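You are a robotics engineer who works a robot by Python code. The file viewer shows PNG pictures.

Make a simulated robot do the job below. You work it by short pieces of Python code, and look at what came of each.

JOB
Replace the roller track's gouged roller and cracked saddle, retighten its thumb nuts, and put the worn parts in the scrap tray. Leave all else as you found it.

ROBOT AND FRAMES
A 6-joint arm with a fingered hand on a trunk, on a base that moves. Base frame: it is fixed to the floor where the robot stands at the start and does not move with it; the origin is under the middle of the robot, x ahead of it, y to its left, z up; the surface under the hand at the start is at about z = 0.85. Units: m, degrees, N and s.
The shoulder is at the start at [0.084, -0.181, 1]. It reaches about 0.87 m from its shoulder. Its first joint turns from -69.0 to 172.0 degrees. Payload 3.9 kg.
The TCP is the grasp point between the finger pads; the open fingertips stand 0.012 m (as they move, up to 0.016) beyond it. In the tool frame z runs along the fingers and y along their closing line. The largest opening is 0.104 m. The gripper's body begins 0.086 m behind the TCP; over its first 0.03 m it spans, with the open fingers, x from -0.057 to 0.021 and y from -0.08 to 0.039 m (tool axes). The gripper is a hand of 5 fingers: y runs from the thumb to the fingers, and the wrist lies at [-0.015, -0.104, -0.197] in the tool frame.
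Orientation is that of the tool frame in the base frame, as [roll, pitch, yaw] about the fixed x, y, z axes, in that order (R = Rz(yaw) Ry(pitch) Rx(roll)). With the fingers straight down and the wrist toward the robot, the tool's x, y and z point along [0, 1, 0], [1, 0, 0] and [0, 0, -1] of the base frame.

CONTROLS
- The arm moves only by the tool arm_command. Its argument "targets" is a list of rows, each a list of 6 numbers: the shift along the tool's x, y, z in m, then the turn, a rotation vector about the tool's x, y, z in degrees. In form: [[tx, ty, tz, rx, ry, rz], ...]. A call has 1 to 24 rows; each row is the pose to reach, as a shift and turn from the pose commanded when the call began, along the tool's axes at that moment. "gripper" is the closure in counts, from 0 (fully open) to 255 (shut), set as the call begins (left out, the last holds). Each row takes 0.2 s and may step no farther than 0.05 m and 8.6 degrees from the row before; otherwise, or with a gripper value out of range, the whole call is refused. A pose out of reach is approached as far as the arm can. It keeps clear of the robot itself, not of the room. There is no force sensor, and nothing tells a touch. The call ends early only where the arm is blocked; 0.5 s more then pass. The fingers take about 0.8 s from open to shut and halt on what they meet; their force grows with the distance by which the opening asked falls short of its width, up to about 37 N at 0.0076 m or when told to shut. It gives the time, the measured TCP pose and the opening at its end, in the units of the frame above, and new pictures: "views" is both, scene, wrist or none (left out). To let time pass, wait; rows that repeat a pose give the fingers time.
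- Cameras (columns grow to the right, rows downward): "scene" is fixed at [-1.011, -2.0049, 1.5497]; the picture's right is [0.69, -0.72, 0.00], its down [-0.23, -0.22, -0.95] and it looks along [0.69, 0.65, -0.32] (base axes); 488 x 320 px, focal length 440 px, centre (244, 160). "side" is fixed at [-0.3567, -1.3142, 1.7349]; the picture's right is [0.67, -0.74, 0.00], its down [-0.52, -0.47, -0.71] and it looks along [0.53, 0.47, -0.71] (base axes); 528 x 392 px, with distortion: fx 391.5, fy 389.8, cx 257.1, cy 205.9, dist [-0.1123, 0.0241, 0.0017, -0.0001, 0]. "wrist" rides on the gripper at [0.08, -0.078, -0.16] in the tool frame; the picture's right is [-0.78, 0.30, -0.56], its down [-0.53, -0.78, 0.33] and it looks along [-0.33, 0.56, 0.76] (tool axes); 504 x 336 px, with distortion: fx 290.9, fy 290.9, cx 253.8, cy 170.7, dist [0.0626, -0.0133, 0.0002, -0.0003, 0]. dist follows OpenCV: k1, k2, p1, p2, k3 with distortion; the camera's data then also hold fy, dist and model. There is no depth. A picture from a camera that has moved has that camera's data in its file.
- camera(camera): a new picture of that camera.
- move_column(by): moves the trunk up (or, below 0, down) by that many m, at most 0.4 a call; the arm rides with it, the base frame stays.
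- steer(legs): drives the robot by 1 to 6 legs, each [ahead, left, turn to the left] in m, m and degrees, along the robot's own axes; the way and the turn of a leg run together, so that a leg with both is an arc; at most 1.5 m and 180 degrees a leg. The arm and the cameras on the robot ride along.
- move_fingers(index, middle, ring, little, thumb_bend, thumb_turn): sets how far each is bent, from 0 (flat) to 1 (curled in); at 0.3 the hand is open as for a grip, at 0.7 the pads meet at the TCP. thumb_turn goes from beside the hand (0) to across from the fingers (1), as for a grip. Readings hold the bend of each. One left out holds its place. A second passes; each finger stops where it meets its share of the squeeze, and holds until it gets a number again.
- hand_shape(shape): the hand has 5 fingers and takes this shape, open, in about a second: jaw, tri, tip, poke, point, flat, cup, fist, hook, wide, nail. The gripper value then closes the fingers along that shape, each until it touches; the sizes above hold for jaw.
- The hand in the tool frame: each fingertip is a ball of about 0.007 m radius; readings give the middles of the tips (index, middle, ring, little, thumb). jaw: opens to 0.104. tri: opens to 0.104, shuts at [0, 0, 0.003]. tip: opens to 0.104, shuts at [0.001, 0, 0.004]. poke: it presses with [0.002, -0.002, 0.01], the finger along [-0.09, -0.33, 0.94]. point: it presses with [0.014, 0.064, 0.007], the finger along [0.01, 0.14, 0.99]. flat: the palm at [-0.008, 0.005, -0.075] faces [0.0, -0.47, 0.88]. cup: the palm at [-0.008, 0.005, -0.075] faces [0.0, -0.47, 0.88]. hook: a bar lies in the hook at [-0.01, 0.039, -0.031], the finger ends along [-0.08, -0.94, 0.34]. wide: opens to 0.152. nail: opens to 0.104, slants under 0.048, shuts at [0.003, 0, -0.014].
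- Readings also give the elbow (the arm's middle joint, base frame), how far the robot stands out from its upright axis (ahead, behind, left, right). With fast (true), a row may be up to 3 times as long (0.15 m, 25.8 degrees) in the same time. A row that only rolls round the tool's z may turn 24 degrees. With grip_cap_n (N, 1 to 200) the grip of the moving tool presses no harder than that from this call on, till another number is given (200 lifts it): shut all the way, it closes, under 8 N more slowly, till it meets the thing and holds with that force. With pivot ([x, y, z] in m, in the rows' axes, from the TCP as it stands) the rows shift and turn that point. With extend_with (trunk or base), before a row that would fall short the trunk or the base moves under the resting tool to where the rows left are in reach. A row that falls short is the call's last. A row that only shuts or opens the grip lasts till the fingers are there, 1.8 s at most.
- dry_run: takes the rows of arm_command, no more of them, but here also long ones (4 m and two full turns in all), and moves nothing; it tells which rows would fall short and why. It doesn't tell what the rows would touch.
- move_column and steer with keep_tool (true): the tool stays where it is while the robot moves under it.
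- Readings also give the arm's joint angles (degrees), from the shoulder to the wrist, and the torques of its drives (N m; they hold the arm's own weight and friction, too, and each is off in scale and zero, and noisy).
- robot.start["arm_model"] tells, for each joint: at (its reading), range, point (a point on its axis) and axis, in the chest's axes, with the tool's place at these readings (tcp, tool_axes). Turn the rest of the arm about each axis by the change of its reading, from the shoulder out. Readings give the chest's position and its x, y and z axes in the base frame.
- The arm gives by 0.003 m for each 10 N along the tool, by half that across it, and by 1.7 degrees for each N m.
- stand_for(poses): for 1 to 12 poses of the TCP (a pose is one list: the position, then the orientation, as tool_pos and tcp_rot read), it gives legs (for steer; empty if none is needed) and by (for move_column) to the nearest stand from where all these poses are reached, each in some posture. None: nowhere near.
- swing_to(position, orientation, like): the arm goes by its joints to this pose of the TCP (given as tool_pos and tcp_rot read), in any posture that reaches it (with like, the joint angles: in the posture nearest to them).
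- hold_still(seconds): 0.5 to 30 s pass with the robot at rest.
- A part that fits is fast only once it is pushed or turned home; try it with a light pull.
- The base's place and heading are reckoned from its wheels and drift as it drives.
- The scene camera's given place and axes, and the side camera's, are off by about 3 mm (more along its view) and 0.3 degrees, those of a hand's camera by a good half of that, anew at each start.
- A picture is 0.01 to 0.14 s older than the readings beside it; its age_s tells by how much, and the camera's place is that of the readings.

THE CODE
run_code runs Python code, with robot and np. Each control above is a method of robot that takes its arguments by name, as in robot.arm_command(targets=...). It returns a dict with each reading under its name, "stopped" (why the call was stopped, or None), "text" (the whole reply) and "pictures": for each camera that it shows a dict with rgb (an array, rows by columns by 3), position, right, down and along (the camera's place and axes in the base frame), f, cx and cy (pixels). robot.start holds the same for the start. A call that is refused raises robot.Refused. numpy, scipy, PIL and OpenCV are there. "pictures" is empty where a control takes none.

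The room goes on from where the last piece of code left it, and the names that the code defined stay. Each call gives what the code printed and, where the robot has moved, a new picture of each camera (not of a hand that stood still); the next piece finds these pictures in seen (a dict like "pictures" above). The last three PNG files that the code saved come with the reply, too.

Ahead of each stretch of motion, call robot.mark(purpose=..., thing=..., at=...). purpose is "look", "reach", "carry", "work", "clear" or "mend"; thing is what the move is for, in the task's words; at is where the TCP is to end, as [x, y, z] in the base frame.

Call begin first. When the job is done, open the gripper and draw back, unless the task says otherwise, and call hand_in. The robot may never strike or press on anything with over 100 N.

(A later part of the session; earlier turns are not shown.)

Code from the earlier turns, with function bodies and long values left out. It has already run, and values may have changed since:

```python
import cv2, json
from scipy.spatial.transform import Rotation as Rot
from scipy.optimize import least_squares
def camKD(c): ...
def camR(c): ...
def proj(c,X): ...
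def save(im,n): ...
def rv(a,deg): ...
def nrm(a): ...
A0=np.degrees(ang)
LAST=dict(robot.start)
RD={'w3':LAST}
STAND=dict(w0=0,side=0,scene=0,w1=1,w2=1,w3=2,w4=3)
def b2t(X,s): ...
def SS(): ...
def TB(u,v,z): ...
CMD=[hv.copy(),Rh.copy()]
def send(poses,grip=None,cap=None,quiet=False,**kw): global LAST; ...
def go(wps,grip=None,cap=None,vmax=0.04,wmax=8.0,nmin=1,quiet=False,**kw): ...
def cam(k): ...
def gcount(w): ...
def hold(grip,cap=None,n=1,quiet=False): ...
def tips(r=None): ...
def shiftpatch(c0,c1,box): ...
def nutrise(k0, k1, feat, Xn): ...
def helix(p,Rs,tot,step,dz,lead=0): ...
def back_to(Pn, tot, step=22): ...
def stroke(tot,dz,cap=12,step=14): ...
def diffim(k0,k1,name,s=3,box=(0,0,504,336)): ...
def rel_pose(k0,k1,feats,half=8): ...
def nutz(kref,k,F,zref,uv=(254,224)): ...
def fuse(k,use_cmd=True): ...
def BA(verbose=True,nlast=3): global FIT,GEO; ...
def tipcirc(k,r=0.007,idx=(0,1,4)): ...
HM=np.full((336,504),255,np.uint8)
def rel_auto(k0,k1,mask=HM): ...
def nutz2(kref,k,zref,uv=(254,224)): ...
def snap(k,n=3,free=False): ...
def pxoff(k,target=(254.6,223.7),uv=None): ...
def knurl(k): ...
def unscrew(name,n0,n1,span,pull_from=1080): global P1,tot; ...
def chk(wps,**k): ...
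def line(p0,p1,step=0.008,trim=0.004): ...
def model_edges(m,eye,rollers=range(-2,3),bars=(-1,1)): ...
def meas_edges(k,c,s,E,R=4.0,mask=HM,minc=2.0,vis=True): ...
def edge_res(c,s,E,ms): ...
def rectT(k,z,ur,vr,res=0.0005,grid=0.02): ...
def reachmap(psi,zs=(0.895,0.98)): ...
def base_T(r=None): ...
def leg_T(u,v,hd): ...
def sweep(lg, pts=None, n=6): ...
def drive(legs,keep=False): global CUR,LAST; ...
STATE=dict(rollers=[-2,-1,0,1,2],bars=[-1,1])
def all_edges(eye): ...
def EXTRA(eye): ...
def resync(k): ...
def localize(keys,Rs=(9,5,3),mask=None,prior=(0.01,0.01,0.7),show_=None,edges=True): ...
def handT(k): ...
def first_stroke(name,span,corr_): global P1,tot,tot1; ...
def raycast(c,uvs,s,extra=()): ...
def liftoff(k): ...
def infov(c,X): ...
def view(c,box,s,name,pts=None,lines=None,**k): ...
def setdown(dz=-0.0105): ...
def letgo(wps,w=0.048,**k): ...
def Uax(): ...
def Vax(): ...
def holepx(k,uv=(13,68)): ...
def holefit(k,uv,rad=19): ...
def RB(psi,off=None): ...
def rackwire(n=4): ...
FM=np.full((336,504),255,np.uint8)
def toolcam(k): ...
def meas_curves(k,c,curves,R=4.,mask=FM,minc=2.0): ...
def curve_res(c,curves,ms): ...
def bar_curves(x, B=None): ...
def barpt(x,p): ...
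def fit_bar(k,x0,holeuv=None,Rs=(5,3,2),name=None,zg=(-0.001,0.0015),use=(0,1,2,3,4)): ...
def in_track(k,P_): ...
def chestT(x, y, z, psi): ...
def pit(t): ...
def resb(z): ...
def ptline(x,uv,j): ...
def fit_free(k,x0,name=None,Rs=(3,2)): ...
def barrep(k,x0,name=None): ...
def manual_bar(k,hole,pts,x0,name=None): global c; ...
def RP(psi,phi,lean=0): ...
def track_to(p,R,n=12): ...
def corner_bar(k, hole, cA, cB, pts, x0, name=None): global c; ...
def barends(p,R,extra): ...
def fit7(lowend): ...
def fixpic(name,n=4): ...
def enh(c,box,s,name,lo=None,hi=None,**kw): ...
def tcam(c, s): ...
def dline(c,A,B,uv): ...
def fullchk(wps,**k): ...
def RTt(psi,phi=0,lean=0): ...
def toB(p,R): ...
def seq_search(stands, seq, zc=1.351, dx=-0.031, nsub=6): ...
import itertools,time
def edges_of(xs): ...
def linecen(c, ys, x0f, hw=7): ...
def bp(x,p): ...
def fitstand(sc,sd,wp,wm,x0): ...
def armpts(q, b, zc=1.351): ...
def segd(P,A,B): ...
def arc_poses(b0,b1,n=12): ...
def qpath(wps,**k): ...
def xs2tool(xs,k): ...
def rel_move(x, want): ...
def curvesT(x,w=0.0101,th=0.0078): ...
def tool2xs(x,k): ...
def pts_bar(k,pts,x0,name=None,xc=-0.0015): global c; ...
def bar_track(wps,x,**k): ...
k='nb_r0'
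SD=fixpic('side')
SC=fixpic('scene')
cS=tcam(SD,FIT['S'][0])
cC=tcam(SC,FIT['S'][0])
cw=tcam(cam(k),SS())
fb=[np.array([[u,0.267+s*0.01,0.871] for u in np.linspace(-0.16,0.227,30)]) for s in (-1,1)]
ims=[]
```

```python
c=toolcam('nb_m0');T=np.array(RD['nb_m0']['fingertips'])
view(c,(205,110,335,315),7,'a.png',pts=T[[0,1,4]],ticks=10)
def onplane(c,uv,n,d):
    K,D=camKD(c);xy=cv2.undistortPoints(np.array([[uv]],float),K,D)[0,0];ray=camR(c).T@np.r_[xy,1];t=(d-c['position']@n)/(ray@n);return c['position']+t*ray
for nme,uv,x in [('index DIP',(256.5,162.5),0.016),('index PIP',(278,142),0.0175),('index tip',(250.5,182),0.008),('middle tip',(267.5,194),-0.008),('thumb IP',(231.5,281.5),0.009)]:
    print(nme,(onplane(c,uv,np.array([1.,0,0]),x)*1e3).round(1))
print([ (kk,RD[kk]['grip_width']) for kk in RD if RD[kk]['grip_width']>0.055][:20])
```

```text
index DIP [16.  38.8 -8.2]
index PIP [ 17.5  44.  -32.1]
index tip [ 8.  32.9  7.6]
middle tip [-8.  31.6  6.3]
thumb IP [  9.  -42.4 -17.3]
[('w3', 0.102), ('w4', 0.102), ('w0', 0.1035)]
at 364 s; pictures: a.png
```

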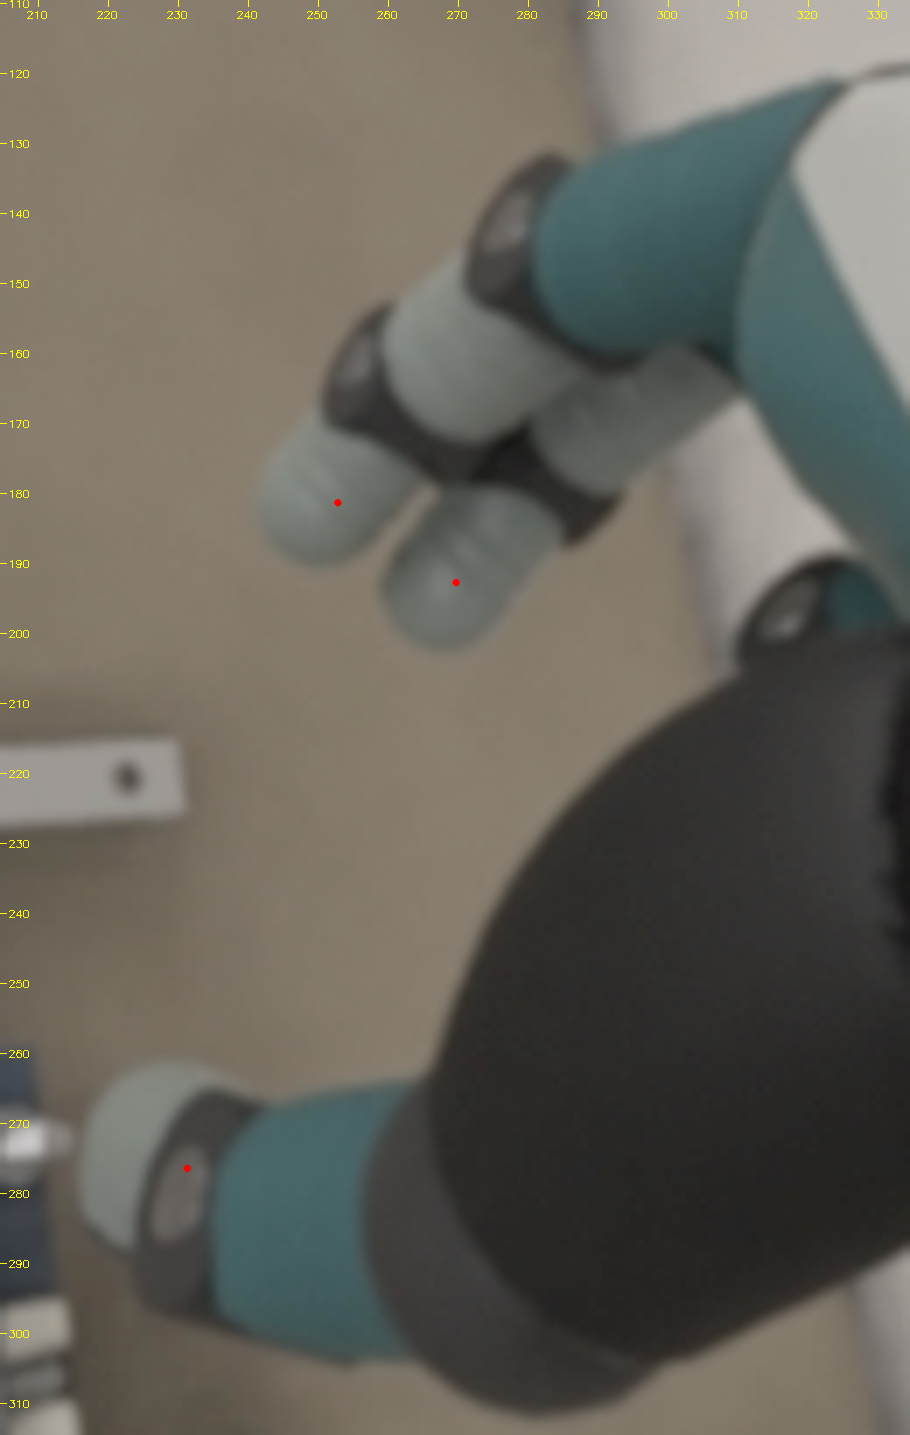

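```python
view(cS,(300,210,460,350),9,'side.png',ticks=10)
view(cC,(262,168,382,232),12,'scene.png',ticks=10)
```

```text
at 364 s; pictures: side.png, scene.png
```

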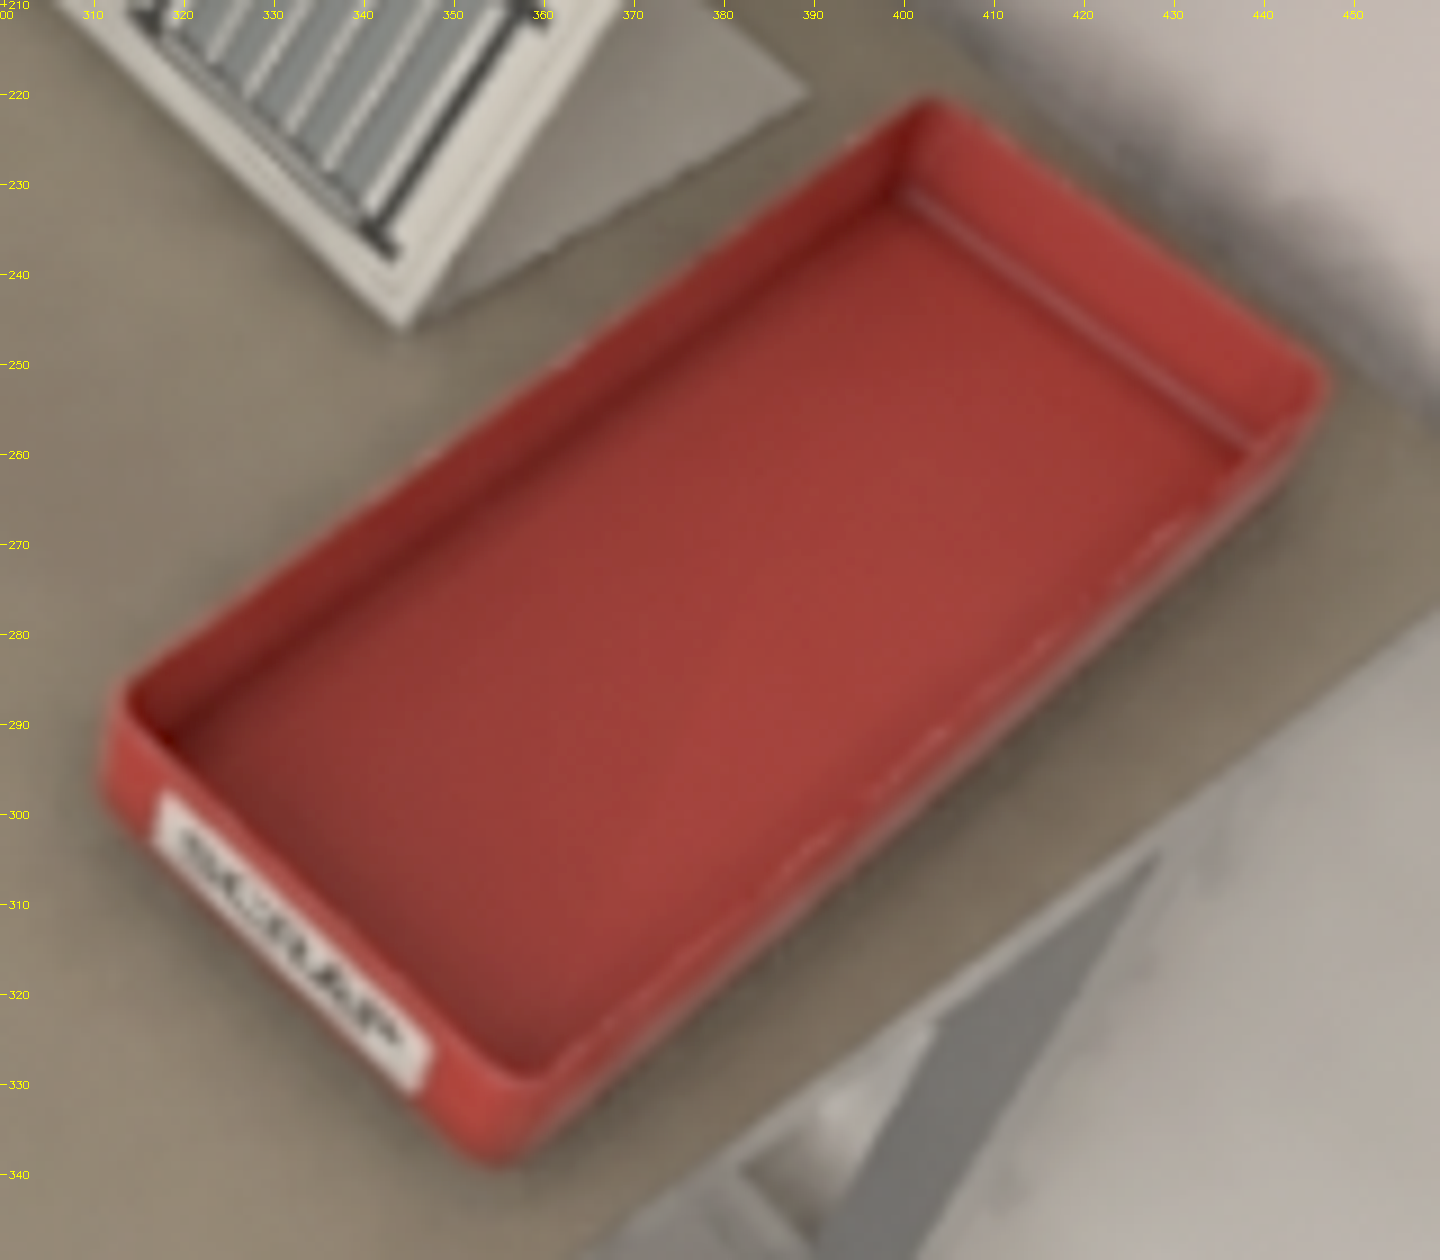

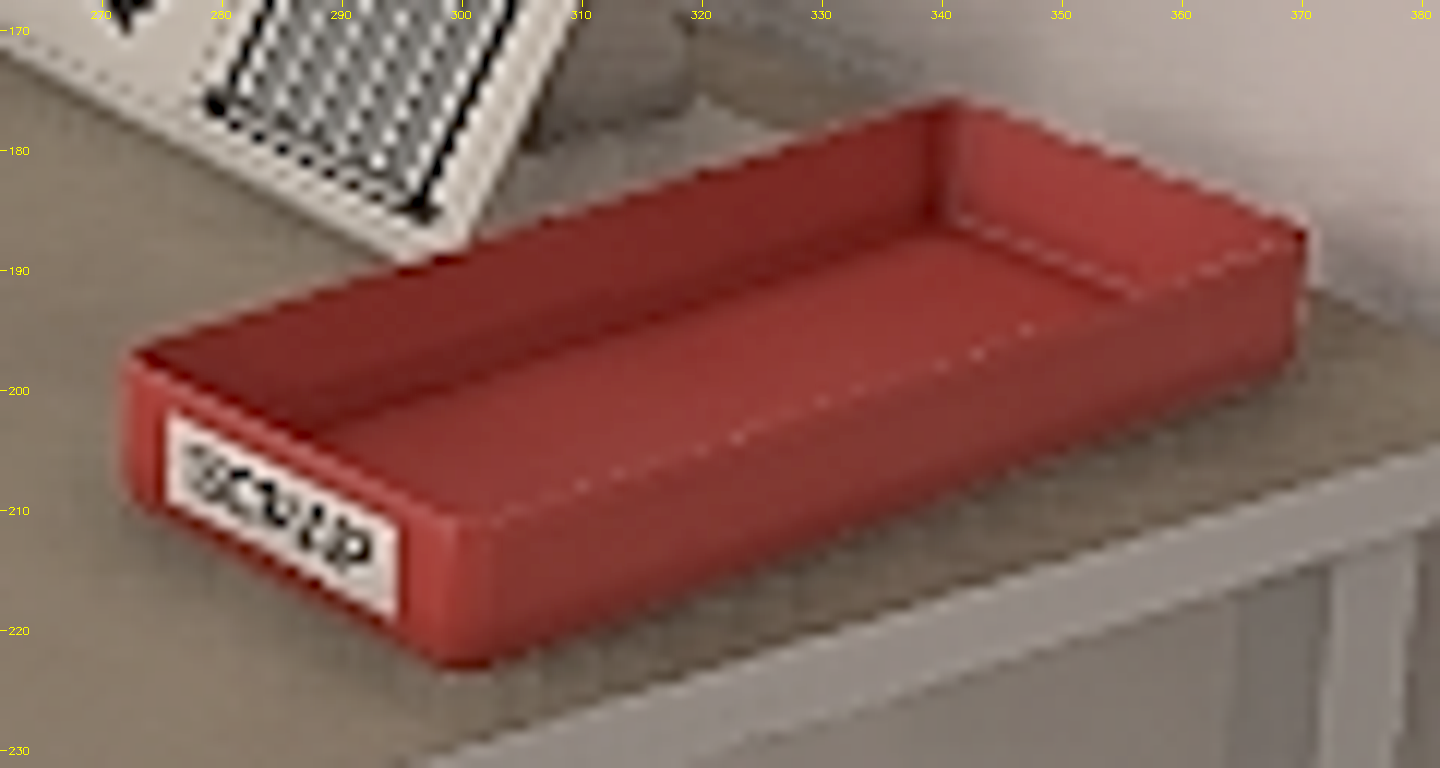

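```python
def trayp(x,a,b,top): return np.r_[x[:2],0]+rv([0,0,1],x[2])@[a*x[3],b*x[4],0]+[0,0,x[5] if top else 0.8475]
obs=[(cS,-1,1,1,(311,286.5)),(cS,1,1,1,(403,218.5)),(cS,1,-1,1,(449.3,252)),(cS,-1,-1,1,(357.5,332.5)),(cS,-1,-1,0,(354.8,341)),(cS,-1,1,0,(309.5,298.5)),
     (cC,-1,1,1,(270.3,197)),(cC,1,1,1,(340.5,175)),(cC,1,-1,1,(372.5,186.5)),(cC,-1,-1,1,(300.5,212)),(cC,-1,-1,0,(300.3,224)),(cC,-1,1,0,(270.5,208.8)),(cC,1,-1,0,(371,197))]
f=least_squares(lambda x:np.concatenate([proj(c_,trayp(x,a,b,t))[0]-uv for c_,a,b,t,uv in obs]),[0.24,-0.6,0,0.19,0.08,0.9]);TRAY=f.x;print(TRAY.round(4),f.fun.round(1))
print([trayp(TRAY,a,b,1).round(3).tolist() for a in (-1,1) for b in (-1,1)])
def tabledist(u,v):
    du=max(-0.209-u,0,u-0.46);dv=max(-0.75-v,0,v-0.75);return np.hypot(du,dv)
stands=[s for s in itertools.product(np.arange(-0.52,0.0,0.03),np.arange(-1.1,-0.4,0.03),np.arange(20,100,5)) if 0.275<=tabledist(*s[:2])<=0.32]
tc=TRAY[:2]-0.012*np.array([np.cos(np.radians(TRAY[2])),np.sin(np.radians(TRAY[2]))])
w,Q,E=seq_search(stands,[([tc[0]-0.05,tc[1],1.0],RTt(90+TRAY[2])),([tc[0],tc[1],0.885],RTt(90+TRAY[2]))])
for vv in np.unique(np.round([s[1] for s in stands],2)):
    ii=[i for i,s in enumerate(stands) if abs(s[1]-vv)<0.005];i=max(ii,key=lambda i:w[i]);print(np.round(stands[i],2),round(w[i]),Q[i][1].round(),E[i][1].round(2))
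```

```text
[ 0.2222 -0.6262  5.0671  0.1907  0.0797  0.9005] [-0.3 -0.2  0.1 -0.3 -0.4 -1.3  0.5 -1.2 -1.   0.6 -0.8 -0.9  0.9  0.5  0.6  0.8 -0.3  0.8  0.7  0.5  0.3  2.4  0.4  1.8 -0.   2.8]
[[0.039, -0.722, 0.901], [0.025, -0.564, 0.901], [0.419, -0.689, 0.901], [0.405, -0.53, 0.901]]
[-0.34 -1.04 80.  ] 43 [ 19.  37.  70.  53. -60. -31.] [ 0.05 -0.99  1.11]
[-0.34 -1.01 80.  ] 39 [ 11.  41.  77.  56. -58. -28.] [ 0.06 -0.99  1.11]
[-0.37 -0.98 75.  ] 43 [ 18.  38.  71.  58. -62. -37.] [ 0.03 -0.97  1.11]
[-0.4  -0.95 70.  ] 38 [ 25.  35.  63.  58. -65. -46.] [-0.   -0.94  1.12]
[-0.43 -0.92 70.  ] 33 [ 26.  40.  58.  63. -65. -51.] [-0.01 -0.92  1.14]
[-0.46 -0.89 70.  ] 25 [ 28.  43.  50.  68. -65. -59.] [-0.03 -0.89  1.15]
[-0.49 -0.86 70.  ] 10 [ 36.  45.  35.  70. -67. -70.] [-0.05 -0.84  1.18]
[-0.49 -0.83 70.  ] 18 [ 26.  49.  44.  76. -66. -67.] [-0.04 -0.85  1.17]
[-0.49 -0.8  65.  ] 18 [ 31.  45.  43.  72. -69. -70.] [-0.05 -0.84  1.17]
[-0.49 -0.77 60.  ] 15 [ 36.  42.  40.  68. -72. -73.] [-0.06 -0.82  1.17]
[-0.49 -0.74 60.  ] 20 [ 29.  45.  45.  74. -72. -72.] [-0.06 -0.82  1.16]
[-0.49 -0.71 55.  ] 15 [ 36.  41.  40.  69. -74. -77.] [-0.06 -0.79  1.17]
[-0.49 -0.68 55.  ] 19 [ 31.  45.  44.  74. -75. -77.] [-0.06 -0.79  1.17]
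[-0.49 -0.65 55.  ] 15 [ 27.  48.  45.  78. -75. -79.] [-0.07 -0.78  1.17]
[-0.49 -0.62 50.  ] 11 [ 37.  44.  36.  71. -78. -85.] [-0.07 -0.75  1.18]
[-0.49 -0.59 50.  ] 11 [ 35.  46.  36.  74. -79. -88.] [-0.07 -0.73  1.18]
[-0.49 -0.56 50.  ] 7 [ 34.  48.  32.  76. -80. -91.] [-0.06 -0.71  1.19]
[-0.49 -0.53 50.  ] -3 [ 40.  50.  22.  75. -81. -99.] [-0.05 -0.68  1.21]
[-0.52 -0.5  20.  ] -99 [  60.   18.   22.   43.  -90. -101.] [-0.13 -0.66  1.26]
[-0.52 -0.47 20.  ] -99 [  60.   21.   20.   44.  -88. -103.] [-0.13 -0.64  1.26]
[-0.52 -0.44 20.  ] -99 [  62.   22.   17.   43.  -92. -108.] [-0.16 -0.63  1.2 ]
[-0.52 -0.41 20.  ] -99 [  64.   24.   12.   42.  -94. -113.] [-0.15 -0.61  1.21]
at 364 s; pictures: none, as the robot has not moved
```

```python
STATE['rack']=[(0.496,0.878)]
robot.mark(purpose='reach',thing='gouged roller',at=TB(0,0.065,0.904).tolist())
go([toB([0.012,0.30,0.96],RTt(90,0)),toB([0.003,0.12,0.965],RTt(90,0,1)),toB([0.0,0.065,0.945],RTt(90,0,2))],grip=gcount(0.049),cap=20)
k='gr0';snap(k,3);localize(k,Rs=(4,3),show_='a.png');print(handT(k)[0],Rot.from_matrix(RTt(90).T@handT(k)[1]).as_rotvec(degrees=True),in_track(k,tips()))
```

```text
t 366.1 stop None dp mm [ 3.   0.4 -1.6] dr [-0.1 -0.2 -0.1] w 0.0489 at [0.0028 0.0662 0.9434]
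stand 6 shift [ 1.45 -0.66 -0.11] sd [0.86 0.71 0.15] n [89] med 0.36 pn [[-0.0, 0.0, -0.1]]
[0.0012 0.0664 0.9436] [ 1.9406 -0.206   0.0621] [[-0.0063  0.0976  0.9388]
 [ 0.0091  0.0977  0.939 ]
 [ 0.0019  0.0331  0.9421]]
at 366 s; pictures: scene, wrist, side, a.png
```

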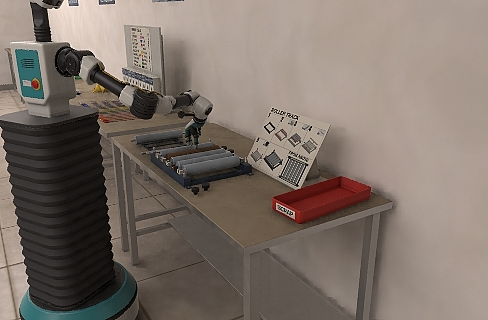

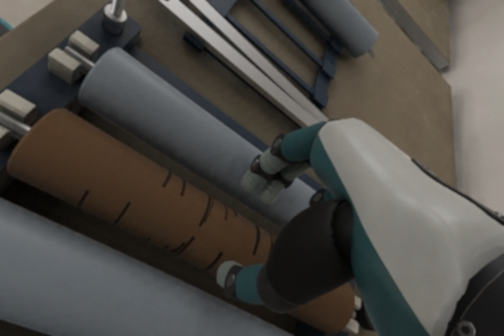

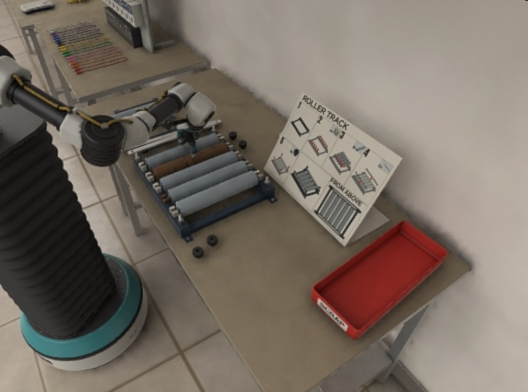

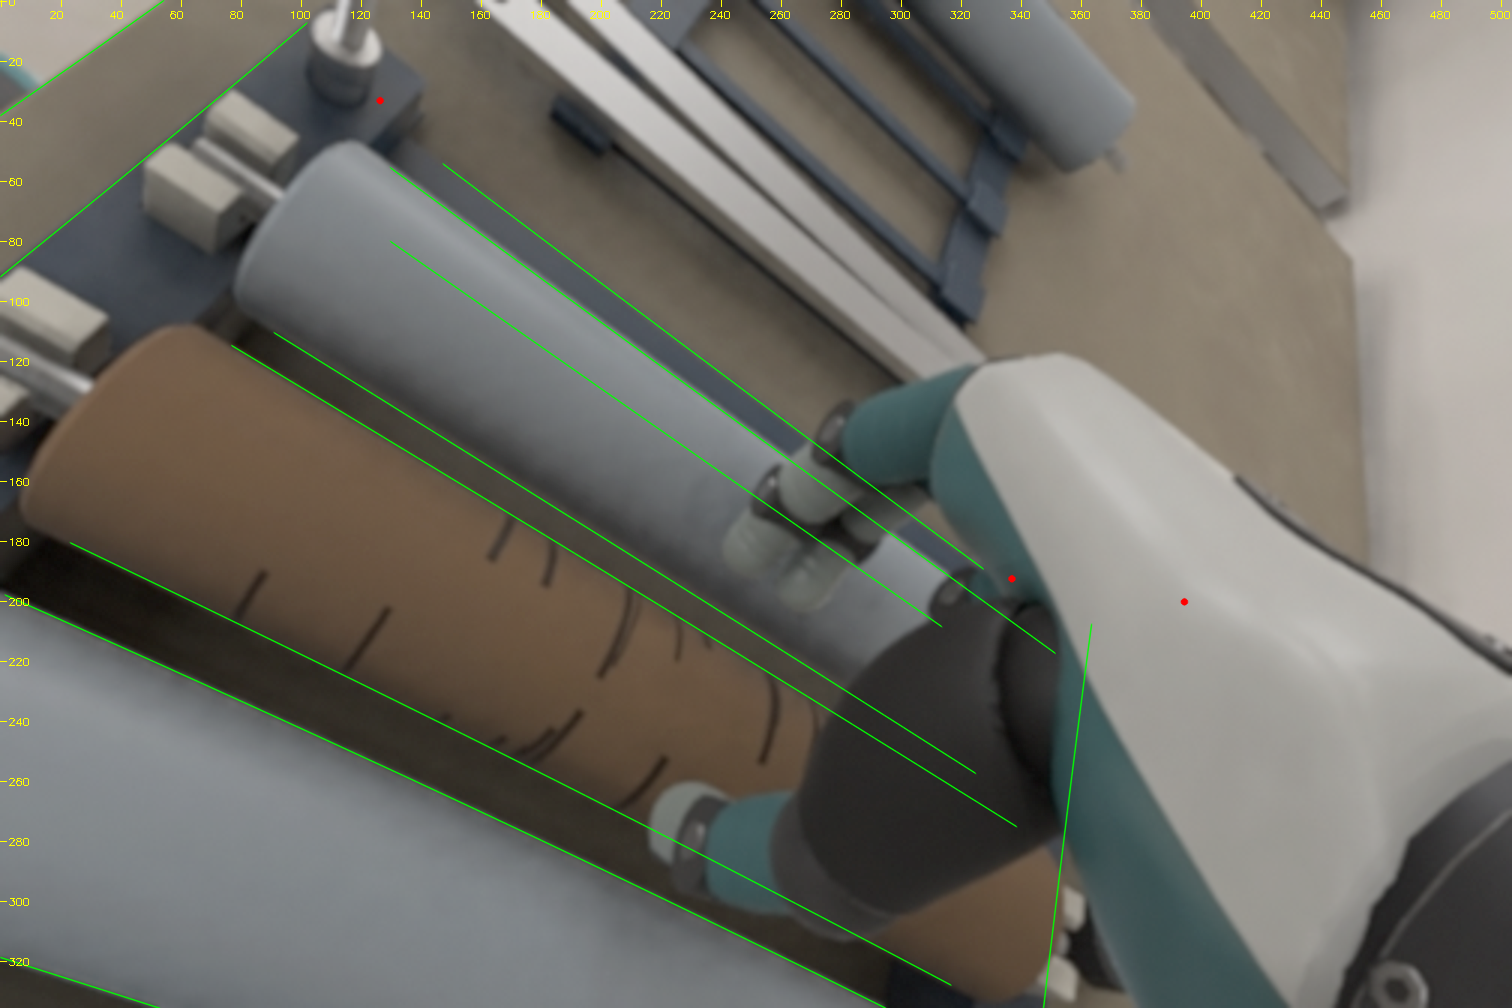

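```python
RR=0.025;RL=0.135
def roller_curves(eye,cen,ax,L=None,r=None):
    # silhouette lines and the visible halves of the end rims
    L=L or RL;r=r or RR
    ax=nrm(np.array(ax,float));d=eye-cen;d=d-ax*(d@ax);D=np.linalg.norm(d);e1=d/D;e2=np.cross(ax,e1);th=np.arccos(r/D)
    s=np.linspace(-L+0.006,L-0.006,70)[:,None];C=[cen+s*ax+r*(np.cos(th)*e1+sg*np.sin(th)*e2) for sg in (1,-1)]
    t=np.linspace(-th*0.8,th*0.8,24)[:,None]
    C+=[cen+sg*(L-0.001)*ax+(r-0.0003)*(np.cos(t)*e1+np.sin(t)*e2) for sg in (1,-1)];return C
def rpose(x): return np.array(x[:3]),nrm(np.array([1,x[3],x[4]]))
def fit_roller(k,c,x0,sd=(.005,.003,.003,.05,.05),Rs=(4,2.5),name=None,mask=None,use=(0,1,2,3),quiet=False):
    x=np.array(x0,float);mask=FM if mask is None else mask
    cur=lambda x:roller_curves(c['position'],*rpose(x))
    for R_ in Rs:
        ms=[m for m in meas_curves(k,c,cur(x),R_,mask) if m[0] in use]
        def res(x):
            r=curve_res(c,cur(x),ms)/max(R_/2.5,1);return np.r_[np.sign(r)*0.6*np.sqrt(np.log1p((r/0.5)**2)),(x-x0)/np.array(sd)]
        f=least_squares(res,x,x_scale=[.001]*3+[.005]*2);x=f.x
    s=np.sqrt(np.diag(np.linalg.inv(f.jac.T@f.jac)))
    if not quiet: print('roller',np.round(x[:3]*1e3,1),'yaw,pitch',np.round(np.degrees(x[3:]),2),'sd',np.round(s[:3]*1e3,1),np.round(np.degrees(s[3:]),2),'n',np.bincount([m[0] for m in ms],minlength=4))
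    if name: view(c,(0,0,400,336),4,name,lines=cur(x),ticks=20)
    return x
cw=tcam(cam(k),SS())
xr=fit_roller(k,cw,[0,0.064,0.8945,0,0],sd=(.005,.002,.0005,.005,.002),name='a.png',mask=HM)
xr1=fit_roller(k,cw,[0,0.128,0.8945,0,0],sd=(.005,.002,.0005,.005,.002),mask=HM)
view(cw,(0,0,150,150),9,'b.png',ticks=10)
```

```text
roller [  0.5  63.5 894.7] yaw,pitch [-0.04 -0.01] sd [0.2 0.1 0.4] [0.07 0.11] n [41 31  2 24]
roller [ -1.  129.5 894.1] yaw,pitch [0.13 0.05] sd [0.2 0.4 0.4] [0.18 0.11] n [33 32  0 24]
at 366 s; pictures: a.png, b.png
```

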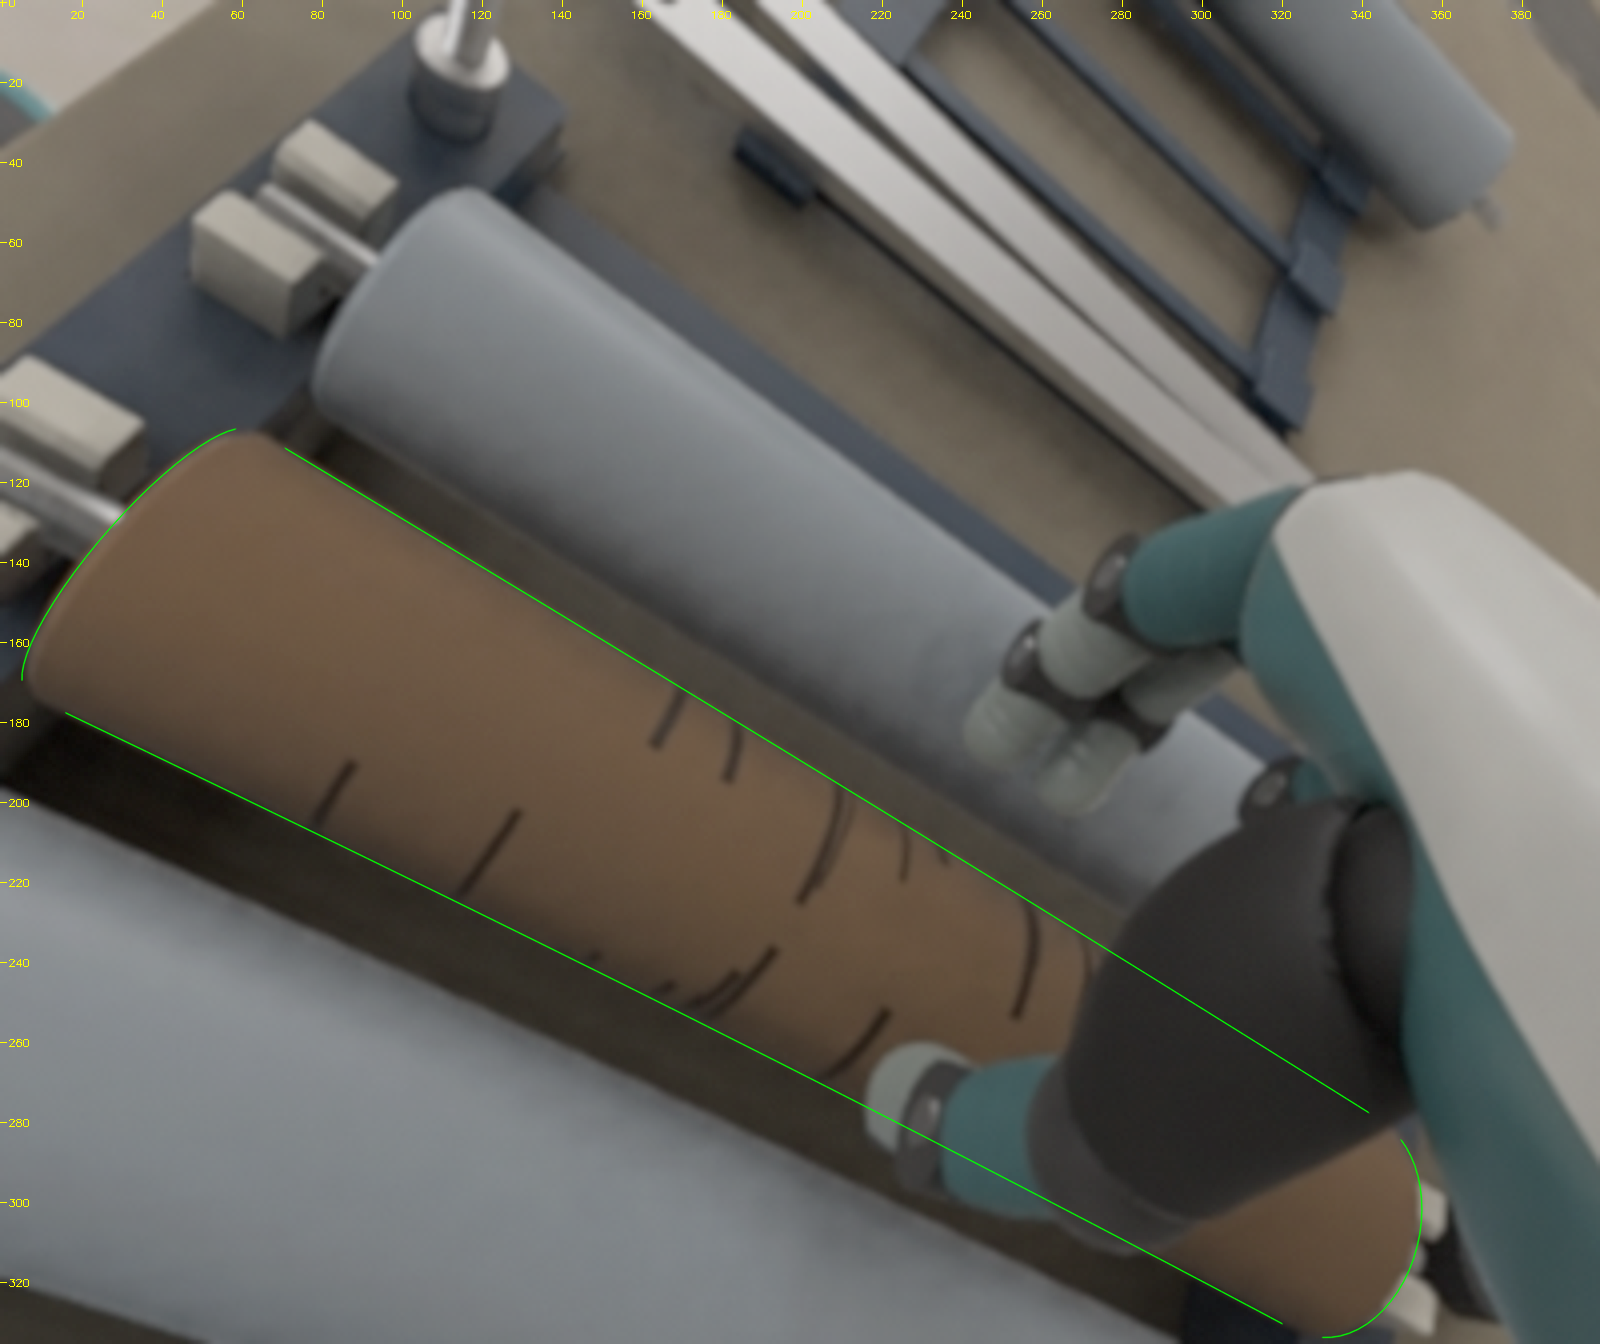

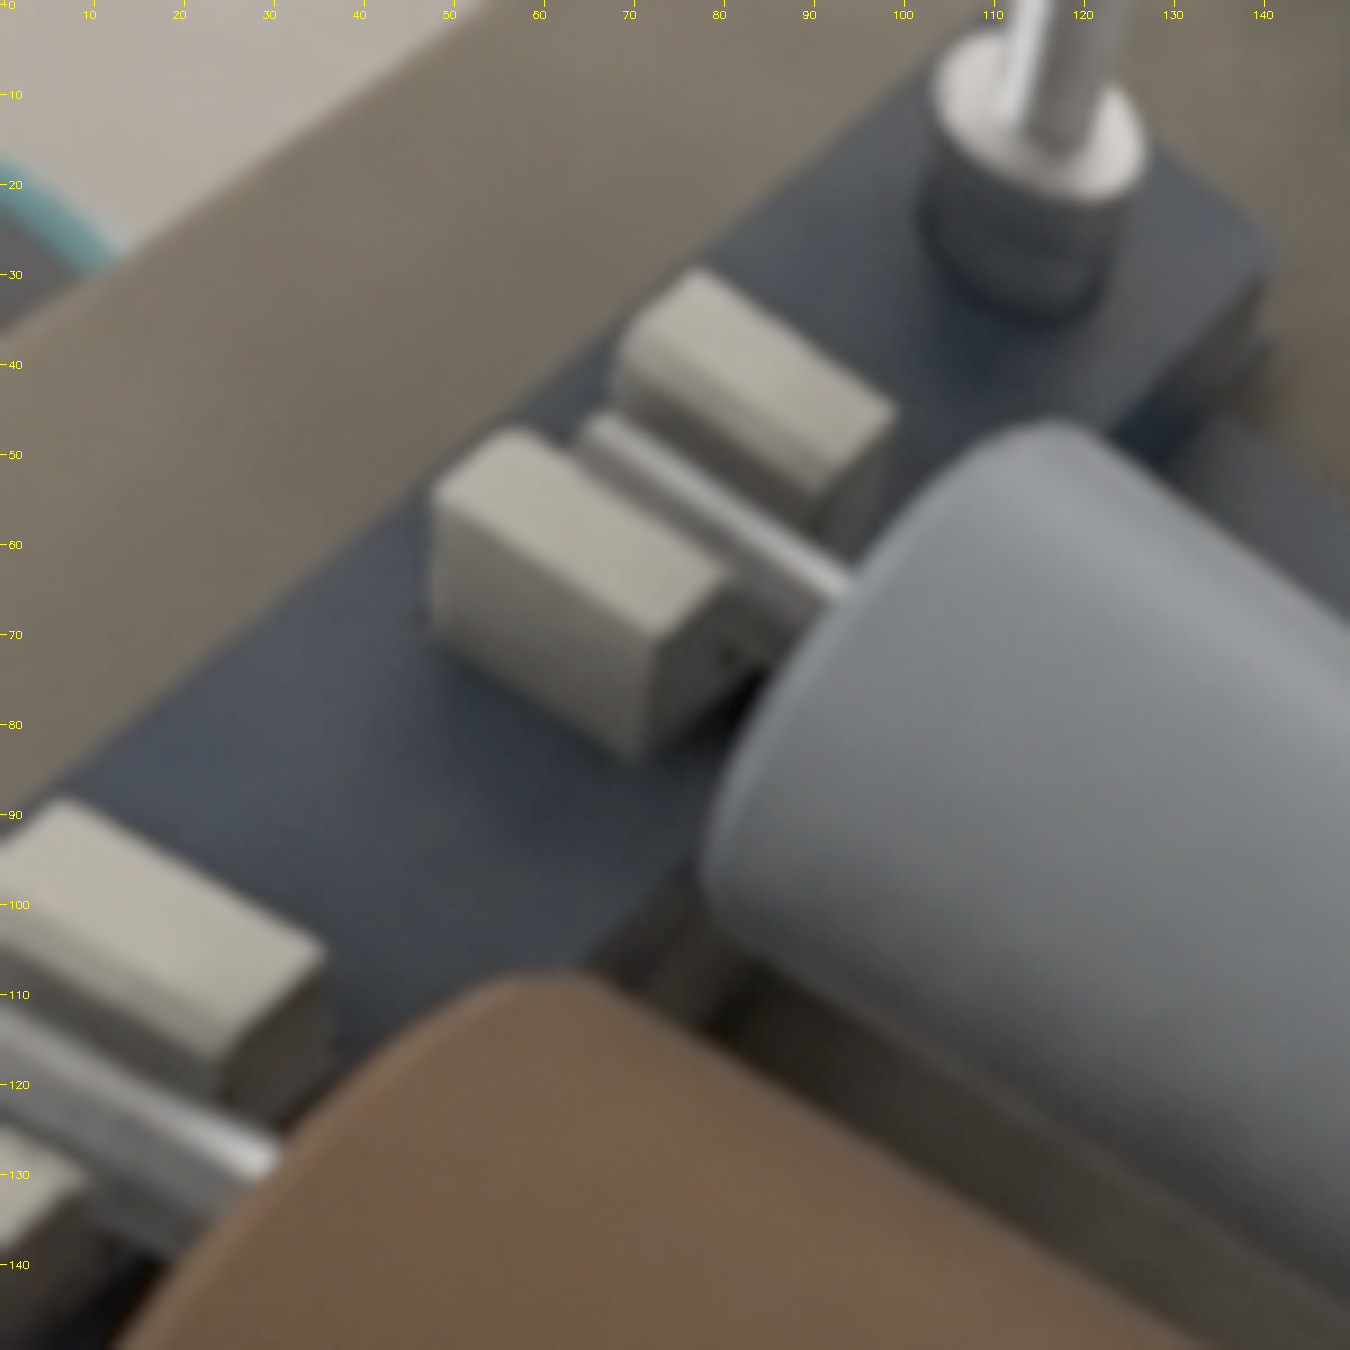

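```python
def dT(d): return rv([0,0,1],A0+SS()[2])@np.array(d,float)
ph,Rh=handT(k);p=CMD[0]+dT(np.array([0.0005,0.0649,0.9025])-ph);R=CMD[1].copy()
send([(p+[0,0,0.028],R),(p+[0,0,0.012],R),(p+[0,0,0.004],R),(p,R)]);print(LAST['joint torques'],tips())
hold(255,20,2);print(LAST['joint torques'],tips(),LAST['bend'])
k='gr1';snap(k,3,free=False);cw=tcam(cam(k),SS());localize(k,Rs=(3,2.5));cw=tcam(cam(k),SS())
xr=fit_roller(k,cw,xr,sd=(.005,.002,.0005,.005,.002),name='a.png',mask=HM);print(handT(k)[0],in_track(k,tips())-xr[:3])
```

```text
t 367.7 stop None dp mm [ 2.7 -0.9  5.4] dr [ 1. -1. -0.] w 0.0473 at [0.0004 0.0636 0.9093]
[4.97, 7.82, 0.0, 2.35, -0.09, 0.43, -0.06] [[ 0.0076  0.0314  0.0037]
 [-0.0074  0.0279  0.0024]
 [-0.0005 -0.0319  0.0027]]
t 369.1 stop None dp mm [3.3 0.3 6.2] dr [ 0.9 -0.9 -0. ] w 0.0382 at [0.0007 0.065  0.9101]
[4.41, 9.06, 0.12, 2.35, -0.24, 0.37, 0.05] [[ 0.0088  0.027   0.004 ]
 [-0.0078  0.0261  0.0025]
 [-0.0003 -0.0275  0.0028]] [0.55, 0.56, 1.0, 1.0, 0.55, 1.0]
stand 6 shift [-1.12  0.69 -0.24] sd [0.85 0.73 0.16] n [56] med 0.54 pn [[0.0, -0.0, 0.7]]
roller [  1.5  63.3 895.4] yaw,pitch [ 0.14 -0.06] sd [0.2 0.2 0.4] [0.07 0.11] n [42 28  0 19]
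[0.0023 0.0643 0.911 ] [[-0.0082  0.0279  0.0111]
 [ 0.0084  0.0271  0.0128]
 [ 0.0013 -0.0265  0.0132]]
at 369 s; pictures: scene, wrist, side, a.png
```

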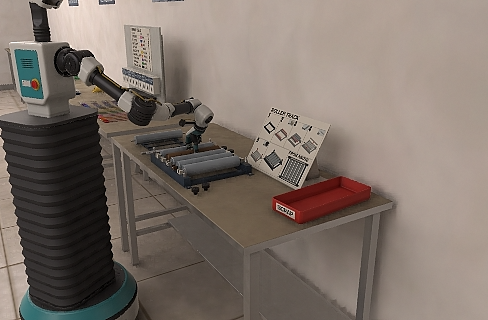

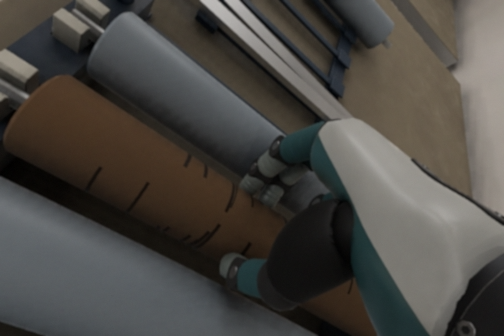

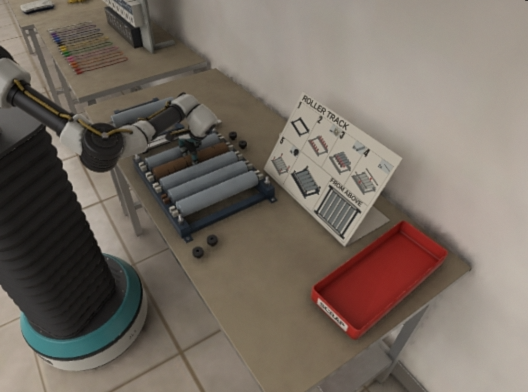

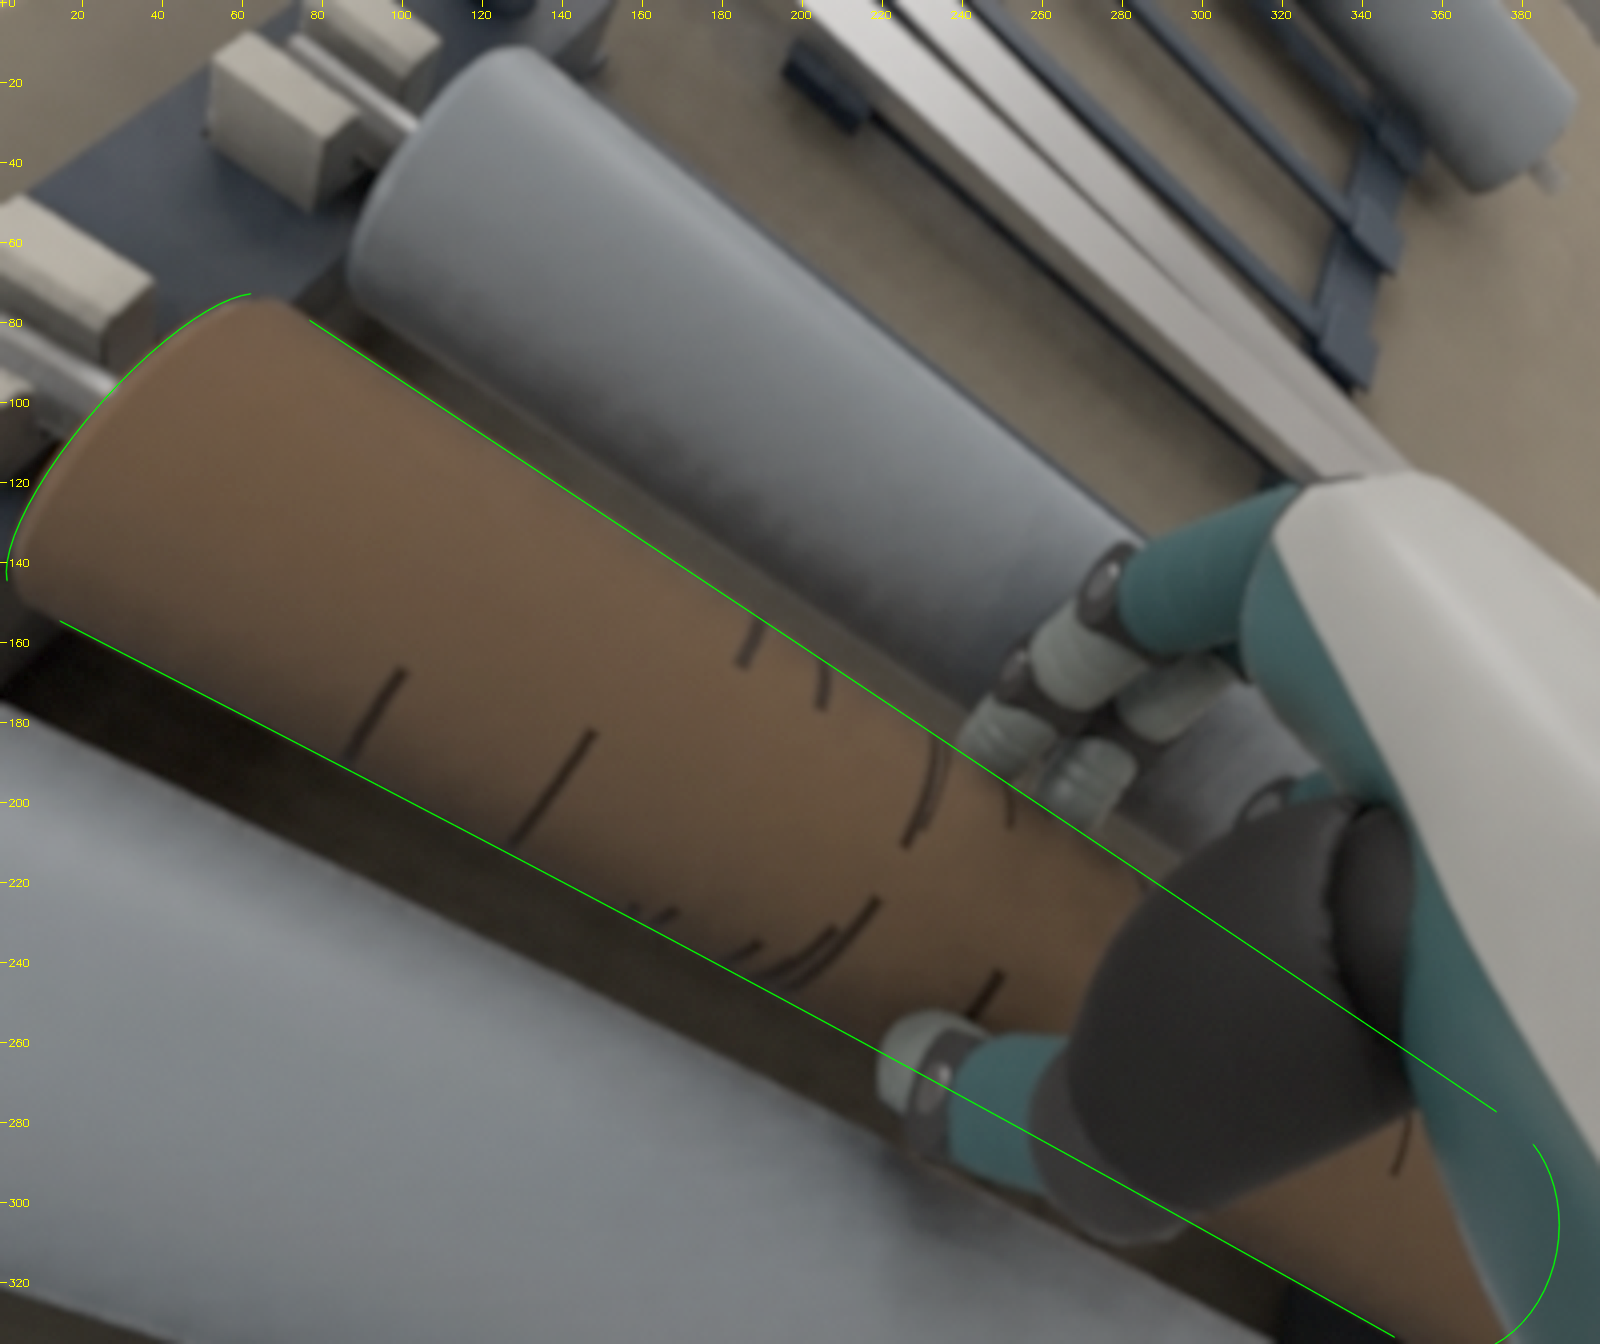

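```python
R=CMD[1]@rv([1,0,0],-2.5);p=CMD[0].copy()+dT([-0.001,0,0])
send([(p,R)]*3,grip=255,cap=3);print(LAST['joint torques'],tips(),LAST['bend'])
k='gr2';snap(k,3,free=False);localize(k,Rs=(3,2.5));cw=tcam(cam(k),SS())
xr=fit_roller(k,cw,xr,sd=(.005,.002,.0005,.005,.002),name='a.png',mask=HM);print(handT(k)[0],in_track(k,tips())-xr[:3])
```

```text
t 370.2 stop None dp mm [5.2 0.  5.1] dr [ 0.3 -0.6  0.2] w 0.0423 at [0.0025 0.0649 0.909 ]
[4.31, 9.28, -0.2, 2.01, -0.05, 0.1, -0.06] [[ 0.0083  0.0285  0.0037]
 [-0.009   0.0269  0.0034]
 [-0.0003 -0.0309  0.0034]] [0.54, 0.55, 1.0, 1.0, 0.54, 1.0]
stand 6 shift [ 0.31 -0.71 -0.1 ] sd [0.85 0.7  0.16] n [59] med 0.34 pn [[-0.0, 0.0, -0.2]]
roller [  1.4  63.2 895.2] yaw,pitch [ 0.27 -0.03] sd [0.2 0.2 0.4] [0.07 0.11] n [42 26  0 19]
[0.0015 0.0647 0.9089] [[-0.0085  0.03    0.0104]
 [ 0.0088  0.0286  0.0108]
 [ 0.0007 -0.0293  0.0098]]
at 370 s; pictures: scene, wrist, side, a.png
```

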